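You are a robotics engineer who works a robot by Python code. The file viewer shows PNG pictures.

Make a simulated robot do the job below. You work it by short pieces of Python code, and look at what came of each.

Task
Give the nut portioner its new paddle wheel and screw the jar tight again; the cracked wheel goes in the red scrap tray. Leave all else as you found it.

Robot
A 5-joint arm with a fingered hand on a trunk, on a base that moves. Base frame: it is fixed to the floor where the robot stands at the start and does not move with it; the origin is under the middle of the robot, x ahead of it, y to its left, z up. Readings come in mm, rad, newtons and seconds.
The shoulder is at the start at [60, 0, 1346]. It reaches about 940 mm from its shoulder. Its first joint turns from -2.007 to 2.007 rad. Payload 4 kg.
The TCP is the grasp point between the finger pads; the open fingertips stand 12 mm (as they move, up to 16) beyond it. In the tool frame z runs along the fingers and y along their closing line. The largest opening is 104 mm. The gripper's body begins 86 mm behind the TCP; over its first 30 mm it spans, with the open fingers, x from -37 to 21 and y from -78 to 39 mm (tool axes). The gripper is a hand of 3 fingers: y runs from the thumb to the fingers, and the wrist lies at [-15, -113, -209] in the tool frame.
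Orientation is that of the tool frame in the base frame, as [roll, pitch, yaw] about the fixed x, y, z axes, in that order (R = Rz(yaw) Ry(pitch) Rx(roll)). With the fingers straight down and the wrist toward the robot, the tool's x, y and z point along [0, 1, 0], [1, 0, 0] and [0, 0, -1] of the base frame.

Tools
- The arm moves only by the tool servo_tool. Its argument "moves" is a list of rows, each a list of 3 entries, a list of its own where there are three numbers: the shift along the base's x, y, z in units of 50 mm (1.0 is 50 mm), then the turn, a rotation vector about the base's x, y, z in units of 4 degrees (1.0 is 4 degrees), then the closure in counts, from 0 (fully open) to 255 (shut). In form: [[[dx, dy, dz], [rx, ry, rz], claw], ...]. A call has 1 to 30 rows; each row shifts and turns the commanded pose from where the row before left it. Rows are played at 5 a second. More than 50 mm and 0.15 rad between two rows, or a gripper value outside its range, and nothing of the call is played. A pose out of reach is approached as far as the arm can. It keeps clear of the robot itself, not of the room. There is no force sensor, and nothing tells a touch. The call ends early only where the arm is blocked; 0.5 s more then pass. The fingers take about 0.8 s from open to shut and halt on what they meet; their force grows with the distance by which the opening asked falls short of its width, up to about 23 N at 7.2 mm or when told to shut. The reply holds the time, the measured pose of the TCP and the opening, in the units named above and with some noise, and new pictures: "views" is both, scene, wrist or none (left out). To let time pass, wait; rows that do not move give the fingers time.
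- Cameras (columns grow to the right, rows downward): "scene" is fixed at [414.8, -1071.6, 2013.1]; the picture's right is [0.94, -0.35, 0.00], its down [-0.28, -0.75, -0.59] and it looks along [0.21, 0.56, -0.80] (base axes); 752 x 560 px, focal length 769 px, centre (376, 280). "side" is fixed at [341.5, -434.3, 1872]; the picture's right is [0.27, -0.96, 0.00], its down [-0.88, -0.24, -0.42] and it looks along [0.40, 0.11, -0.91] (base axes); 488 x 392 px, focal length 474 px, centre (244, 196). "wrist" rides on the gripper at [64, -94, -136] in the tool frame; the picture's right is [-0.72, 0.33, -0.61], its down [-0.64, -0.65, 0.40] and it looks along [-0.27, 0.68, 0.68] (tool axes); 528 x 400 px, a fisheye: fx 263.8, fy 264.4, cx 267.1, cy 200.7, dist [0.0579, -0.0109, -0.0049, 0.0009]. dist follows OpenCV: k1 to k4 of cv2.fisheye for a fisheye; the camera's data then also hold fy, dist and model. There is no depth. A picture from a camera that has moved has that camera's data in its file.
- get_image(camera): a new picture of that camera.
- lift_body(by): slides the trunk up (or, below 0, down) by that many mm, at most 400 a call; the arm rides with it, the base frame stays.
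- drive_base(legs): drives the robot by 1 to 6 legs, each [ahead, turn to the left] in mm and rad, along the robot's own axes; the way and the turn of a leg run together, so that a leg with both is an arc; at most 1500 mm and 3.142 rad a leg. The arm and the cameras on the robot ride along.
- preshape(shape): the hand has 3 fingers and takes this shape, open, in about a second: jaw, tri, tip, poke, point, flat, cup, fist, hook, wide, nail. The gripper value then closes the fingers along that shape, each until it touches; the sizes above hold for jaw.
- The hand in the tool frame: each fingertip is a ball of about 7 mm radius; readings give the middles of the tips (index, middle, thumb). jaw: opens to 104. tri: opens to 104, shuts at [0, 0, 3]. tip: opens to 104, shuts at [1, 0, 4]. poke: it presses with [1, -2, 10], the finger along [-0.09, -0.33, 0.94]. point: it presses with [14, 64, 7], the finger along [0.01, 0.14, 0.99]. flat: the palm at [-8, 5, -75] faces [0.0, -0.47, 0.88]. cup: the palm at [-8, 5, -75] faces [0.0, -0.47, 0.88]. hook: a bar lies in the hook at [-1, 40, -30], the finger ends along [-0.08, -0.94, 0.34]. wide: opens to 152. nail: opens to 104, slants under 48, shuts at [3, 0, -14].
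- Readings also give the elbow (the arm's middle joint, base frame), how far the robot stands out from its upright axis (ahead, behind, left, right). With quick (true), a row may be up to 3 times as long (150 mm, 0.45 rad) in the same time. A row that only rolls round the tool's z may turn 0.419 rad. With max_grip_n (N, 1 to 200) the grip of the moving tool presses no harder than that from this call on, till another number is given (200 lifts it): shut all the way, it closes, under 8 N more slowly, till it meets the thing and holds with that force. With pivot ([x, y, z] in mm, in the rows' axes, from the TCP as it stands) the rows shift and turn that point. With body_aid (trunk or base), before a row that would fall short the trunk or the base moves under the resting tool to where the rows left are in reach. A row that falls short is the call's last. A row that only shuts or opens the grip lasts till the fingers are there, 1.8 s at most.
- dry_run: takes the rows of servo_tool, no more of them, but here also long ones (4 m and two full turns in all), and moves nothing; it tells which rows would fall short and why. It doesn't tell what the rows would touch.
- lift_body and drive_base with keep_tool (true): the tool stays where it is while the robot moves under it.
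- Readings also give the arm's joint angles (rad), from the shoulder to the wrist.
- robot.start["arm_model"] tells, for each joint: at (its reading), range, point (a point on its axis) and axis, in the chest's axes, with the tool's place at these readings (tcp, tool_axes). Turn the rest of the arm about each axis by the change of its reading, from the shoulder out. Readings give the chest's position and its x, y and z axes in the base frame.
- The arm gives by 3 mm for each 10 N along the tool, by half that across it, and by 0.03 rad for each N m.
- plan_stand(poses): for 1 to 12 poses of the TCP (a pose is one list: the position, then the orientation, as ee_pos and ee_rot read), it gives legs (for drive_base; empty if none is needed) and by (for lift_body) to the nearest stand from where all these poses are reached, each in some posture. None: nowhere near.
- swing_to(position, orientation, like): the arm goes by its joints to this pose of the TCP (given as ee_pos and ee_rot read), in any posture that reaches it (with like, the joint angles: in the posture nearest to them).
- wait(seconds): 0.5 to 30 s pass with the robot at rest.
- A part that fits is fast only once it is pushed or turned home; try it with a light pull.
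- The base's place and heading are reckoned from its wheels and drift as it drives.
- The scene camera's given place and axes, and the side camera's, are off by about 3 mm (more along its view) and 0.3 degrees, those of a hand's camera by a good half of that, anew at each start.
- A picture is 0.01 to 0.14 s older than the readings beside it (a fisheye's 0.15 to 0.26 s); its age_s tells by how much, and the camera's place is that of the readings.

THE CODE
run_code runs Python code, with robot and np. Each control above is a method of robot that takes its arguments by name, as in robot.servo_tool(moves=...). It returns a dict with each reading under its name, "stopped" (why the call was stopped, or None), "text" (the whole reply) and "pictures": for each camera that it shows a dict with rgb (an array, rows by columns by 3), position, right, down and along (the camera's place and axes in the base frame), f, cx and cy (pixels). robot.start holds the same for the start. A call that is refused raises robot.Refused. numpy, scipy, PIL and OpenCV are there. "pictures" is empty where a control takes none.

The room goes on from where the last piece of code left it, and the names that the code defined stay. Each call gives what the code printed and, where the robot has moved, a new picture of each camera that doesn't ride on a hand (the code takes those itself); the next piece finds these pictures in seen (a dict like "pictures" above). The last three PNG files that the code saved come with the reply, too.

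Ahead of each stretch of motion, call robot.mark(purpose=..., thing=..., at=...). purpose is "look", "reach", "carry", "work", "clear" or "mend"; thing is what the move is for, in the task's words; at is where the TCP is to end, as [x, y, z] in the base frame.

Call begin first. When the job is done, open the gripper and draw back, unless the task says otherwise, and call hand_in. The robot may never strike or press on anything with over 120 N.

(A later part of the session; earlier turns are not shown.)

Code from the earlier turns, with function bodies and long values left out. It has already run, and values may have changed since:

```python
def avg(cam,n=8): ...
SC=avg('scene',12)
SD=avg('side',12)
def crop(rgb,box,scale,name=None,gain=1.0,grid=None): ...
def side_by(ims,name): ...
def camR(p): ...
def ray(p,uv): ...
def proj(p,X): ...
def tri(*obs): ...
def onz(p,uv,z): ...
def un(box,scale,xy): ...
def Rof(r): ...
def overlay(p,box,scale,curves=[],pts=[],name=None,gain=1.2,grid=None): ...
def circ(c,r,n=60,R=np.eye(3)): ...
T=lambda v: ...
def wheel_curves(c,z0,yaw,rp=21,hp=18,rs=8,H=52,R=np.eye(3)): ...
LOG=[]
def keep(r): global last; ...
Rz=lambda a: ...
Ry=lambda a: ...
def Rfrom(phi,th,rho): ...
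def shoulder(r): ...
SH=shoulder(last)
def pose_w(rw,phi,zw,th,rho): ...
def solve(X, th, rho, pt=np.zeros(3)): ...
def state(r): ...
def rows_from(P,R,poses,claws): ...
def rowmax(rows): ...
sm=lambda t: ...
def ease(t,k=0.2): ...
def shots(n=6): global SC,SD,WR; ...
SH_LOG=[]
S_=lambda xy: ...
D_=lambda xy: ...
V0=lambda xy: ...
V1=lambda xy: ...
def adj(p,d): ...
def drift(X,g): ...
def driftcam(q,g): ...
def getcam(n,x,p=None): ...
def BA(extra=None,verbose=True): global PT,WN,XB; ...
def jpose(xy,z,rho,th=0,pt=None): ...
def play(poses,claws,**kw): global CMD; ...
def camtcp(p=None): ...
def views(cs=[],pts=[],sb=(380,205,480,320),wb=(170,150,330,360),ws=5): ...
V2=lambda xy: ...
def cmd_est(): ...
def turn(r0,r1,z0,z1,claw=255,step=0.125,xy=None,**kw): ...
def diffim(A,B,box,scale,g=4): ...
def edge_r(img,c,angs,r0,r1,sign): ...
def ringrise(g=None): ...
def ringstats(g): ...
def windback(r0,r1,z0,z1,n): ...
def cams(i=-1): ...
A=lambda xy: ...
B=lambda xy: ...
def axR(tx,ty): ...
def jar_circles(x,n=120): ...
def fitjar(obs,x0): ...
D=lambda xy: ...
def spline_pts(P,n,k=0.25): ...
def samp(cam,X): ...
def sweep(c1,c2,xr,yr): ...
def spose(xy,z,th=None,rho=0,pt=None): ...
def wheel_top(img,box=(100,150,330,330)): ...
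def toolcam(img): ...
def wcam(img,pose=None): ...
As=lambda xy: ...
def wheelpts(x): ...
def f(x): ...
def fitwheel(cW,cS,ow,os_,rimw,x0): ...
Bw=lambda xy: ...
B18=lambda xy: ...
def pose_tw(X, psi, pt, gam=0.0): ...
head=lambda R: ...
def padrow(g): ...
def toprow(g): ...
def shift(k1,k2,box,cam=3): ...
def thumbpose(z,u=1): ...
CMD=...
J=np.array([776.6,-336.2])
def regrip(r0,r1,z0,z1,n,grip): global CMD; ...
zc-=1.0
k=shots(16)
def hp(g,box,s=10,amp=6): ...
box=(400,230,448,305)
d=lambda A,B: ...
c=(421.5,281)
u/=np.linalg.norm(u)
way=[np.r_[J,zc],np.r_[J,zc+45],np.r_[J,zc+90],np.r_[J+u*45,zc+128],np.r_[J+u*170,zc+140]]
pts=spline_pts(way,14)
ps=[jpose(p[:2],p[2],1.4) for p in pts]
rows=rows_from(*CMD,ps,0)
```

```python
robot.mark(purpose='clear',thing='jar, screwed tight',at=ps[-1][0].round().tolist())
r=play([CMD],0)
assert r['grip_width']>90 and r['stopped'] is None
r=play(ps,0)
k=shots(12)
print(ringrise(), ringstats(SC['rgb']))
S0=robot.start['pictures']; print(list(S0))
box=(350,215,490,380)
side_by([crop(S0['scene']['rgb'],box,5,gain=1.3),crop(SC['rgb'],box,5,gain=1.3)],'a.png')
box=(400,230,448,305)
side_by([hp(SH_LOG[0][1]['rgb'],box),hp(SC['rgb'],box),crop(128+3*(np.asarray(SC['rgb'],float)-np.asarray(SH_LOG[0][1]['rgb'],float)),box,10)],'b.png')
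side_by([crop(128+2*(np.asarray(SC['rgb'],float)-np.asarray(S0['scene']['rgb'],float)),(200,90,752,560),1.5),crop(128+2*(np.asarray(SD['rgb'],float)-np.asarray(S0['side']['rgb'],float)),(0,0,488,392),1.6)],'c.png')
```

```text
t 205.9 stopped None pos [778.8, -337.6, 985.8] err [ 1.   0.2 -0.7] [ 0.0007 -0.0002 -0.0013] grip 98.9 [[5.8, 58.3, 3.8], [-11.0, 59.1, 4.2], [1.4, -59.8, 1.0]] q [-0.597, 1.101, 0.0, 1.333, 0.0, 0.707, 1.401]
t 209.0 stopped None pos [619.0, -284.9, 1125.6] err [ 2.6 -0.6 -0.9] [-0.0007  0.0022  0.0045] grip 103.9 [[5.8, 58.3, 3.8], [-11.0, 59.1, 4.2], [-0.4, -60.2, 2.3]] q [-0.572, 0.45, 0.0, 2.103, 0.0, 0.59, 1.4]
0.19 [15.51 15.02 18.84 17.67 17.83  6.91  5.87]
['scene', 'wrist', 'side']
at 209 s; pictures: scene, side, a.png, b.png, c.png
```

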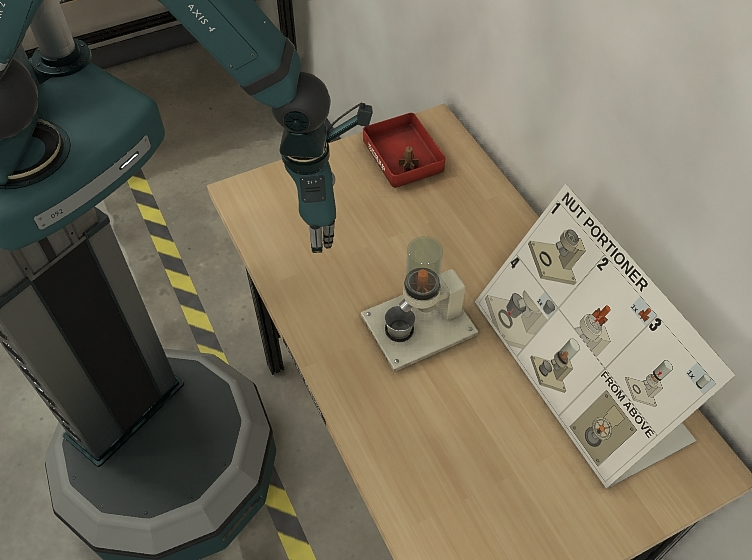

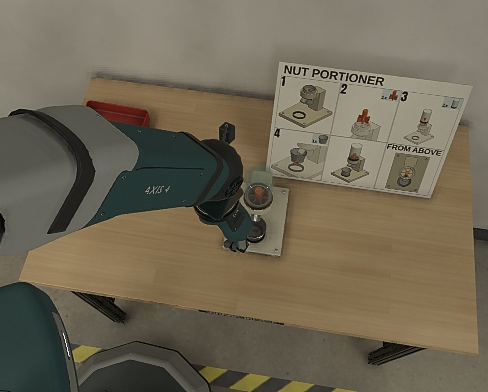

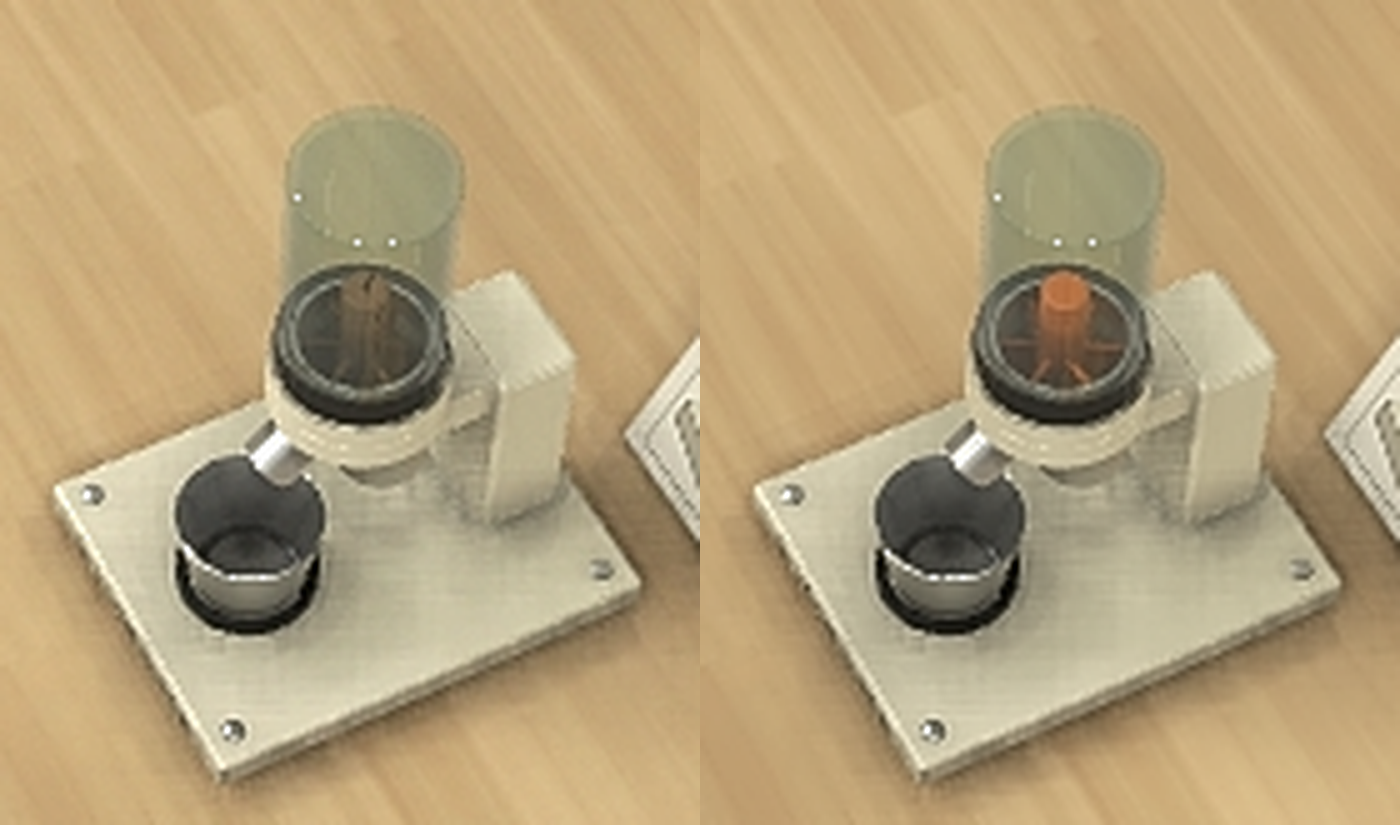

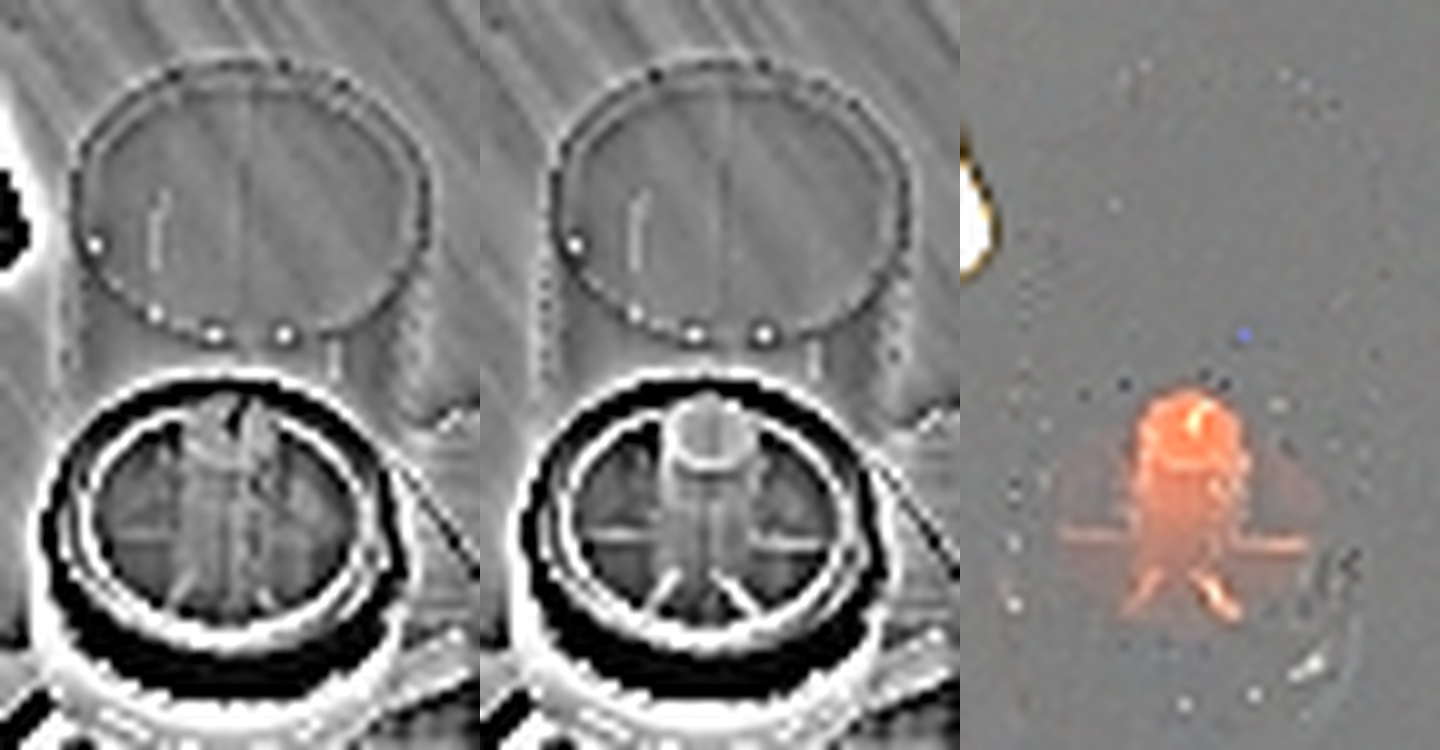

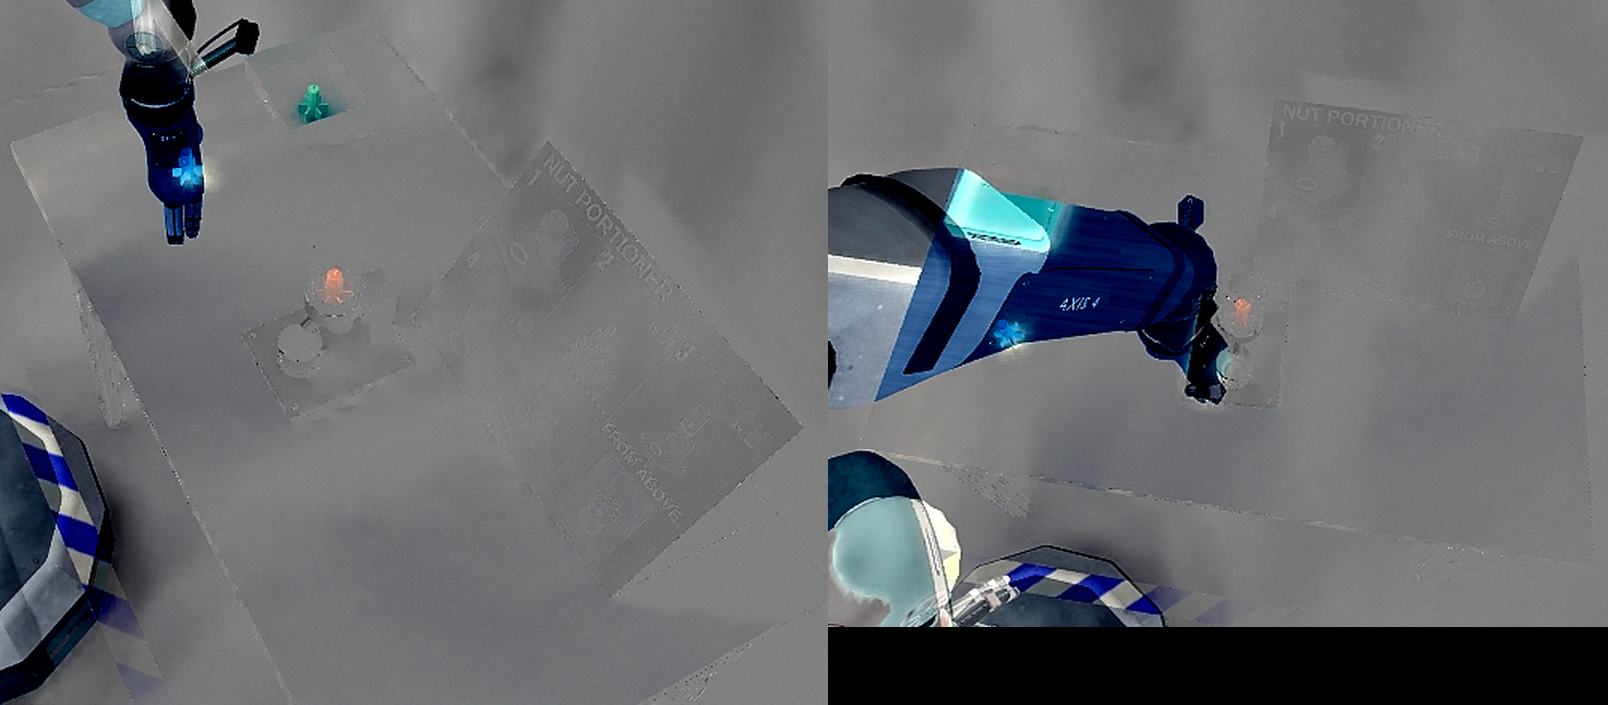

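Request:
hand_in()

```text
Handed in.
```

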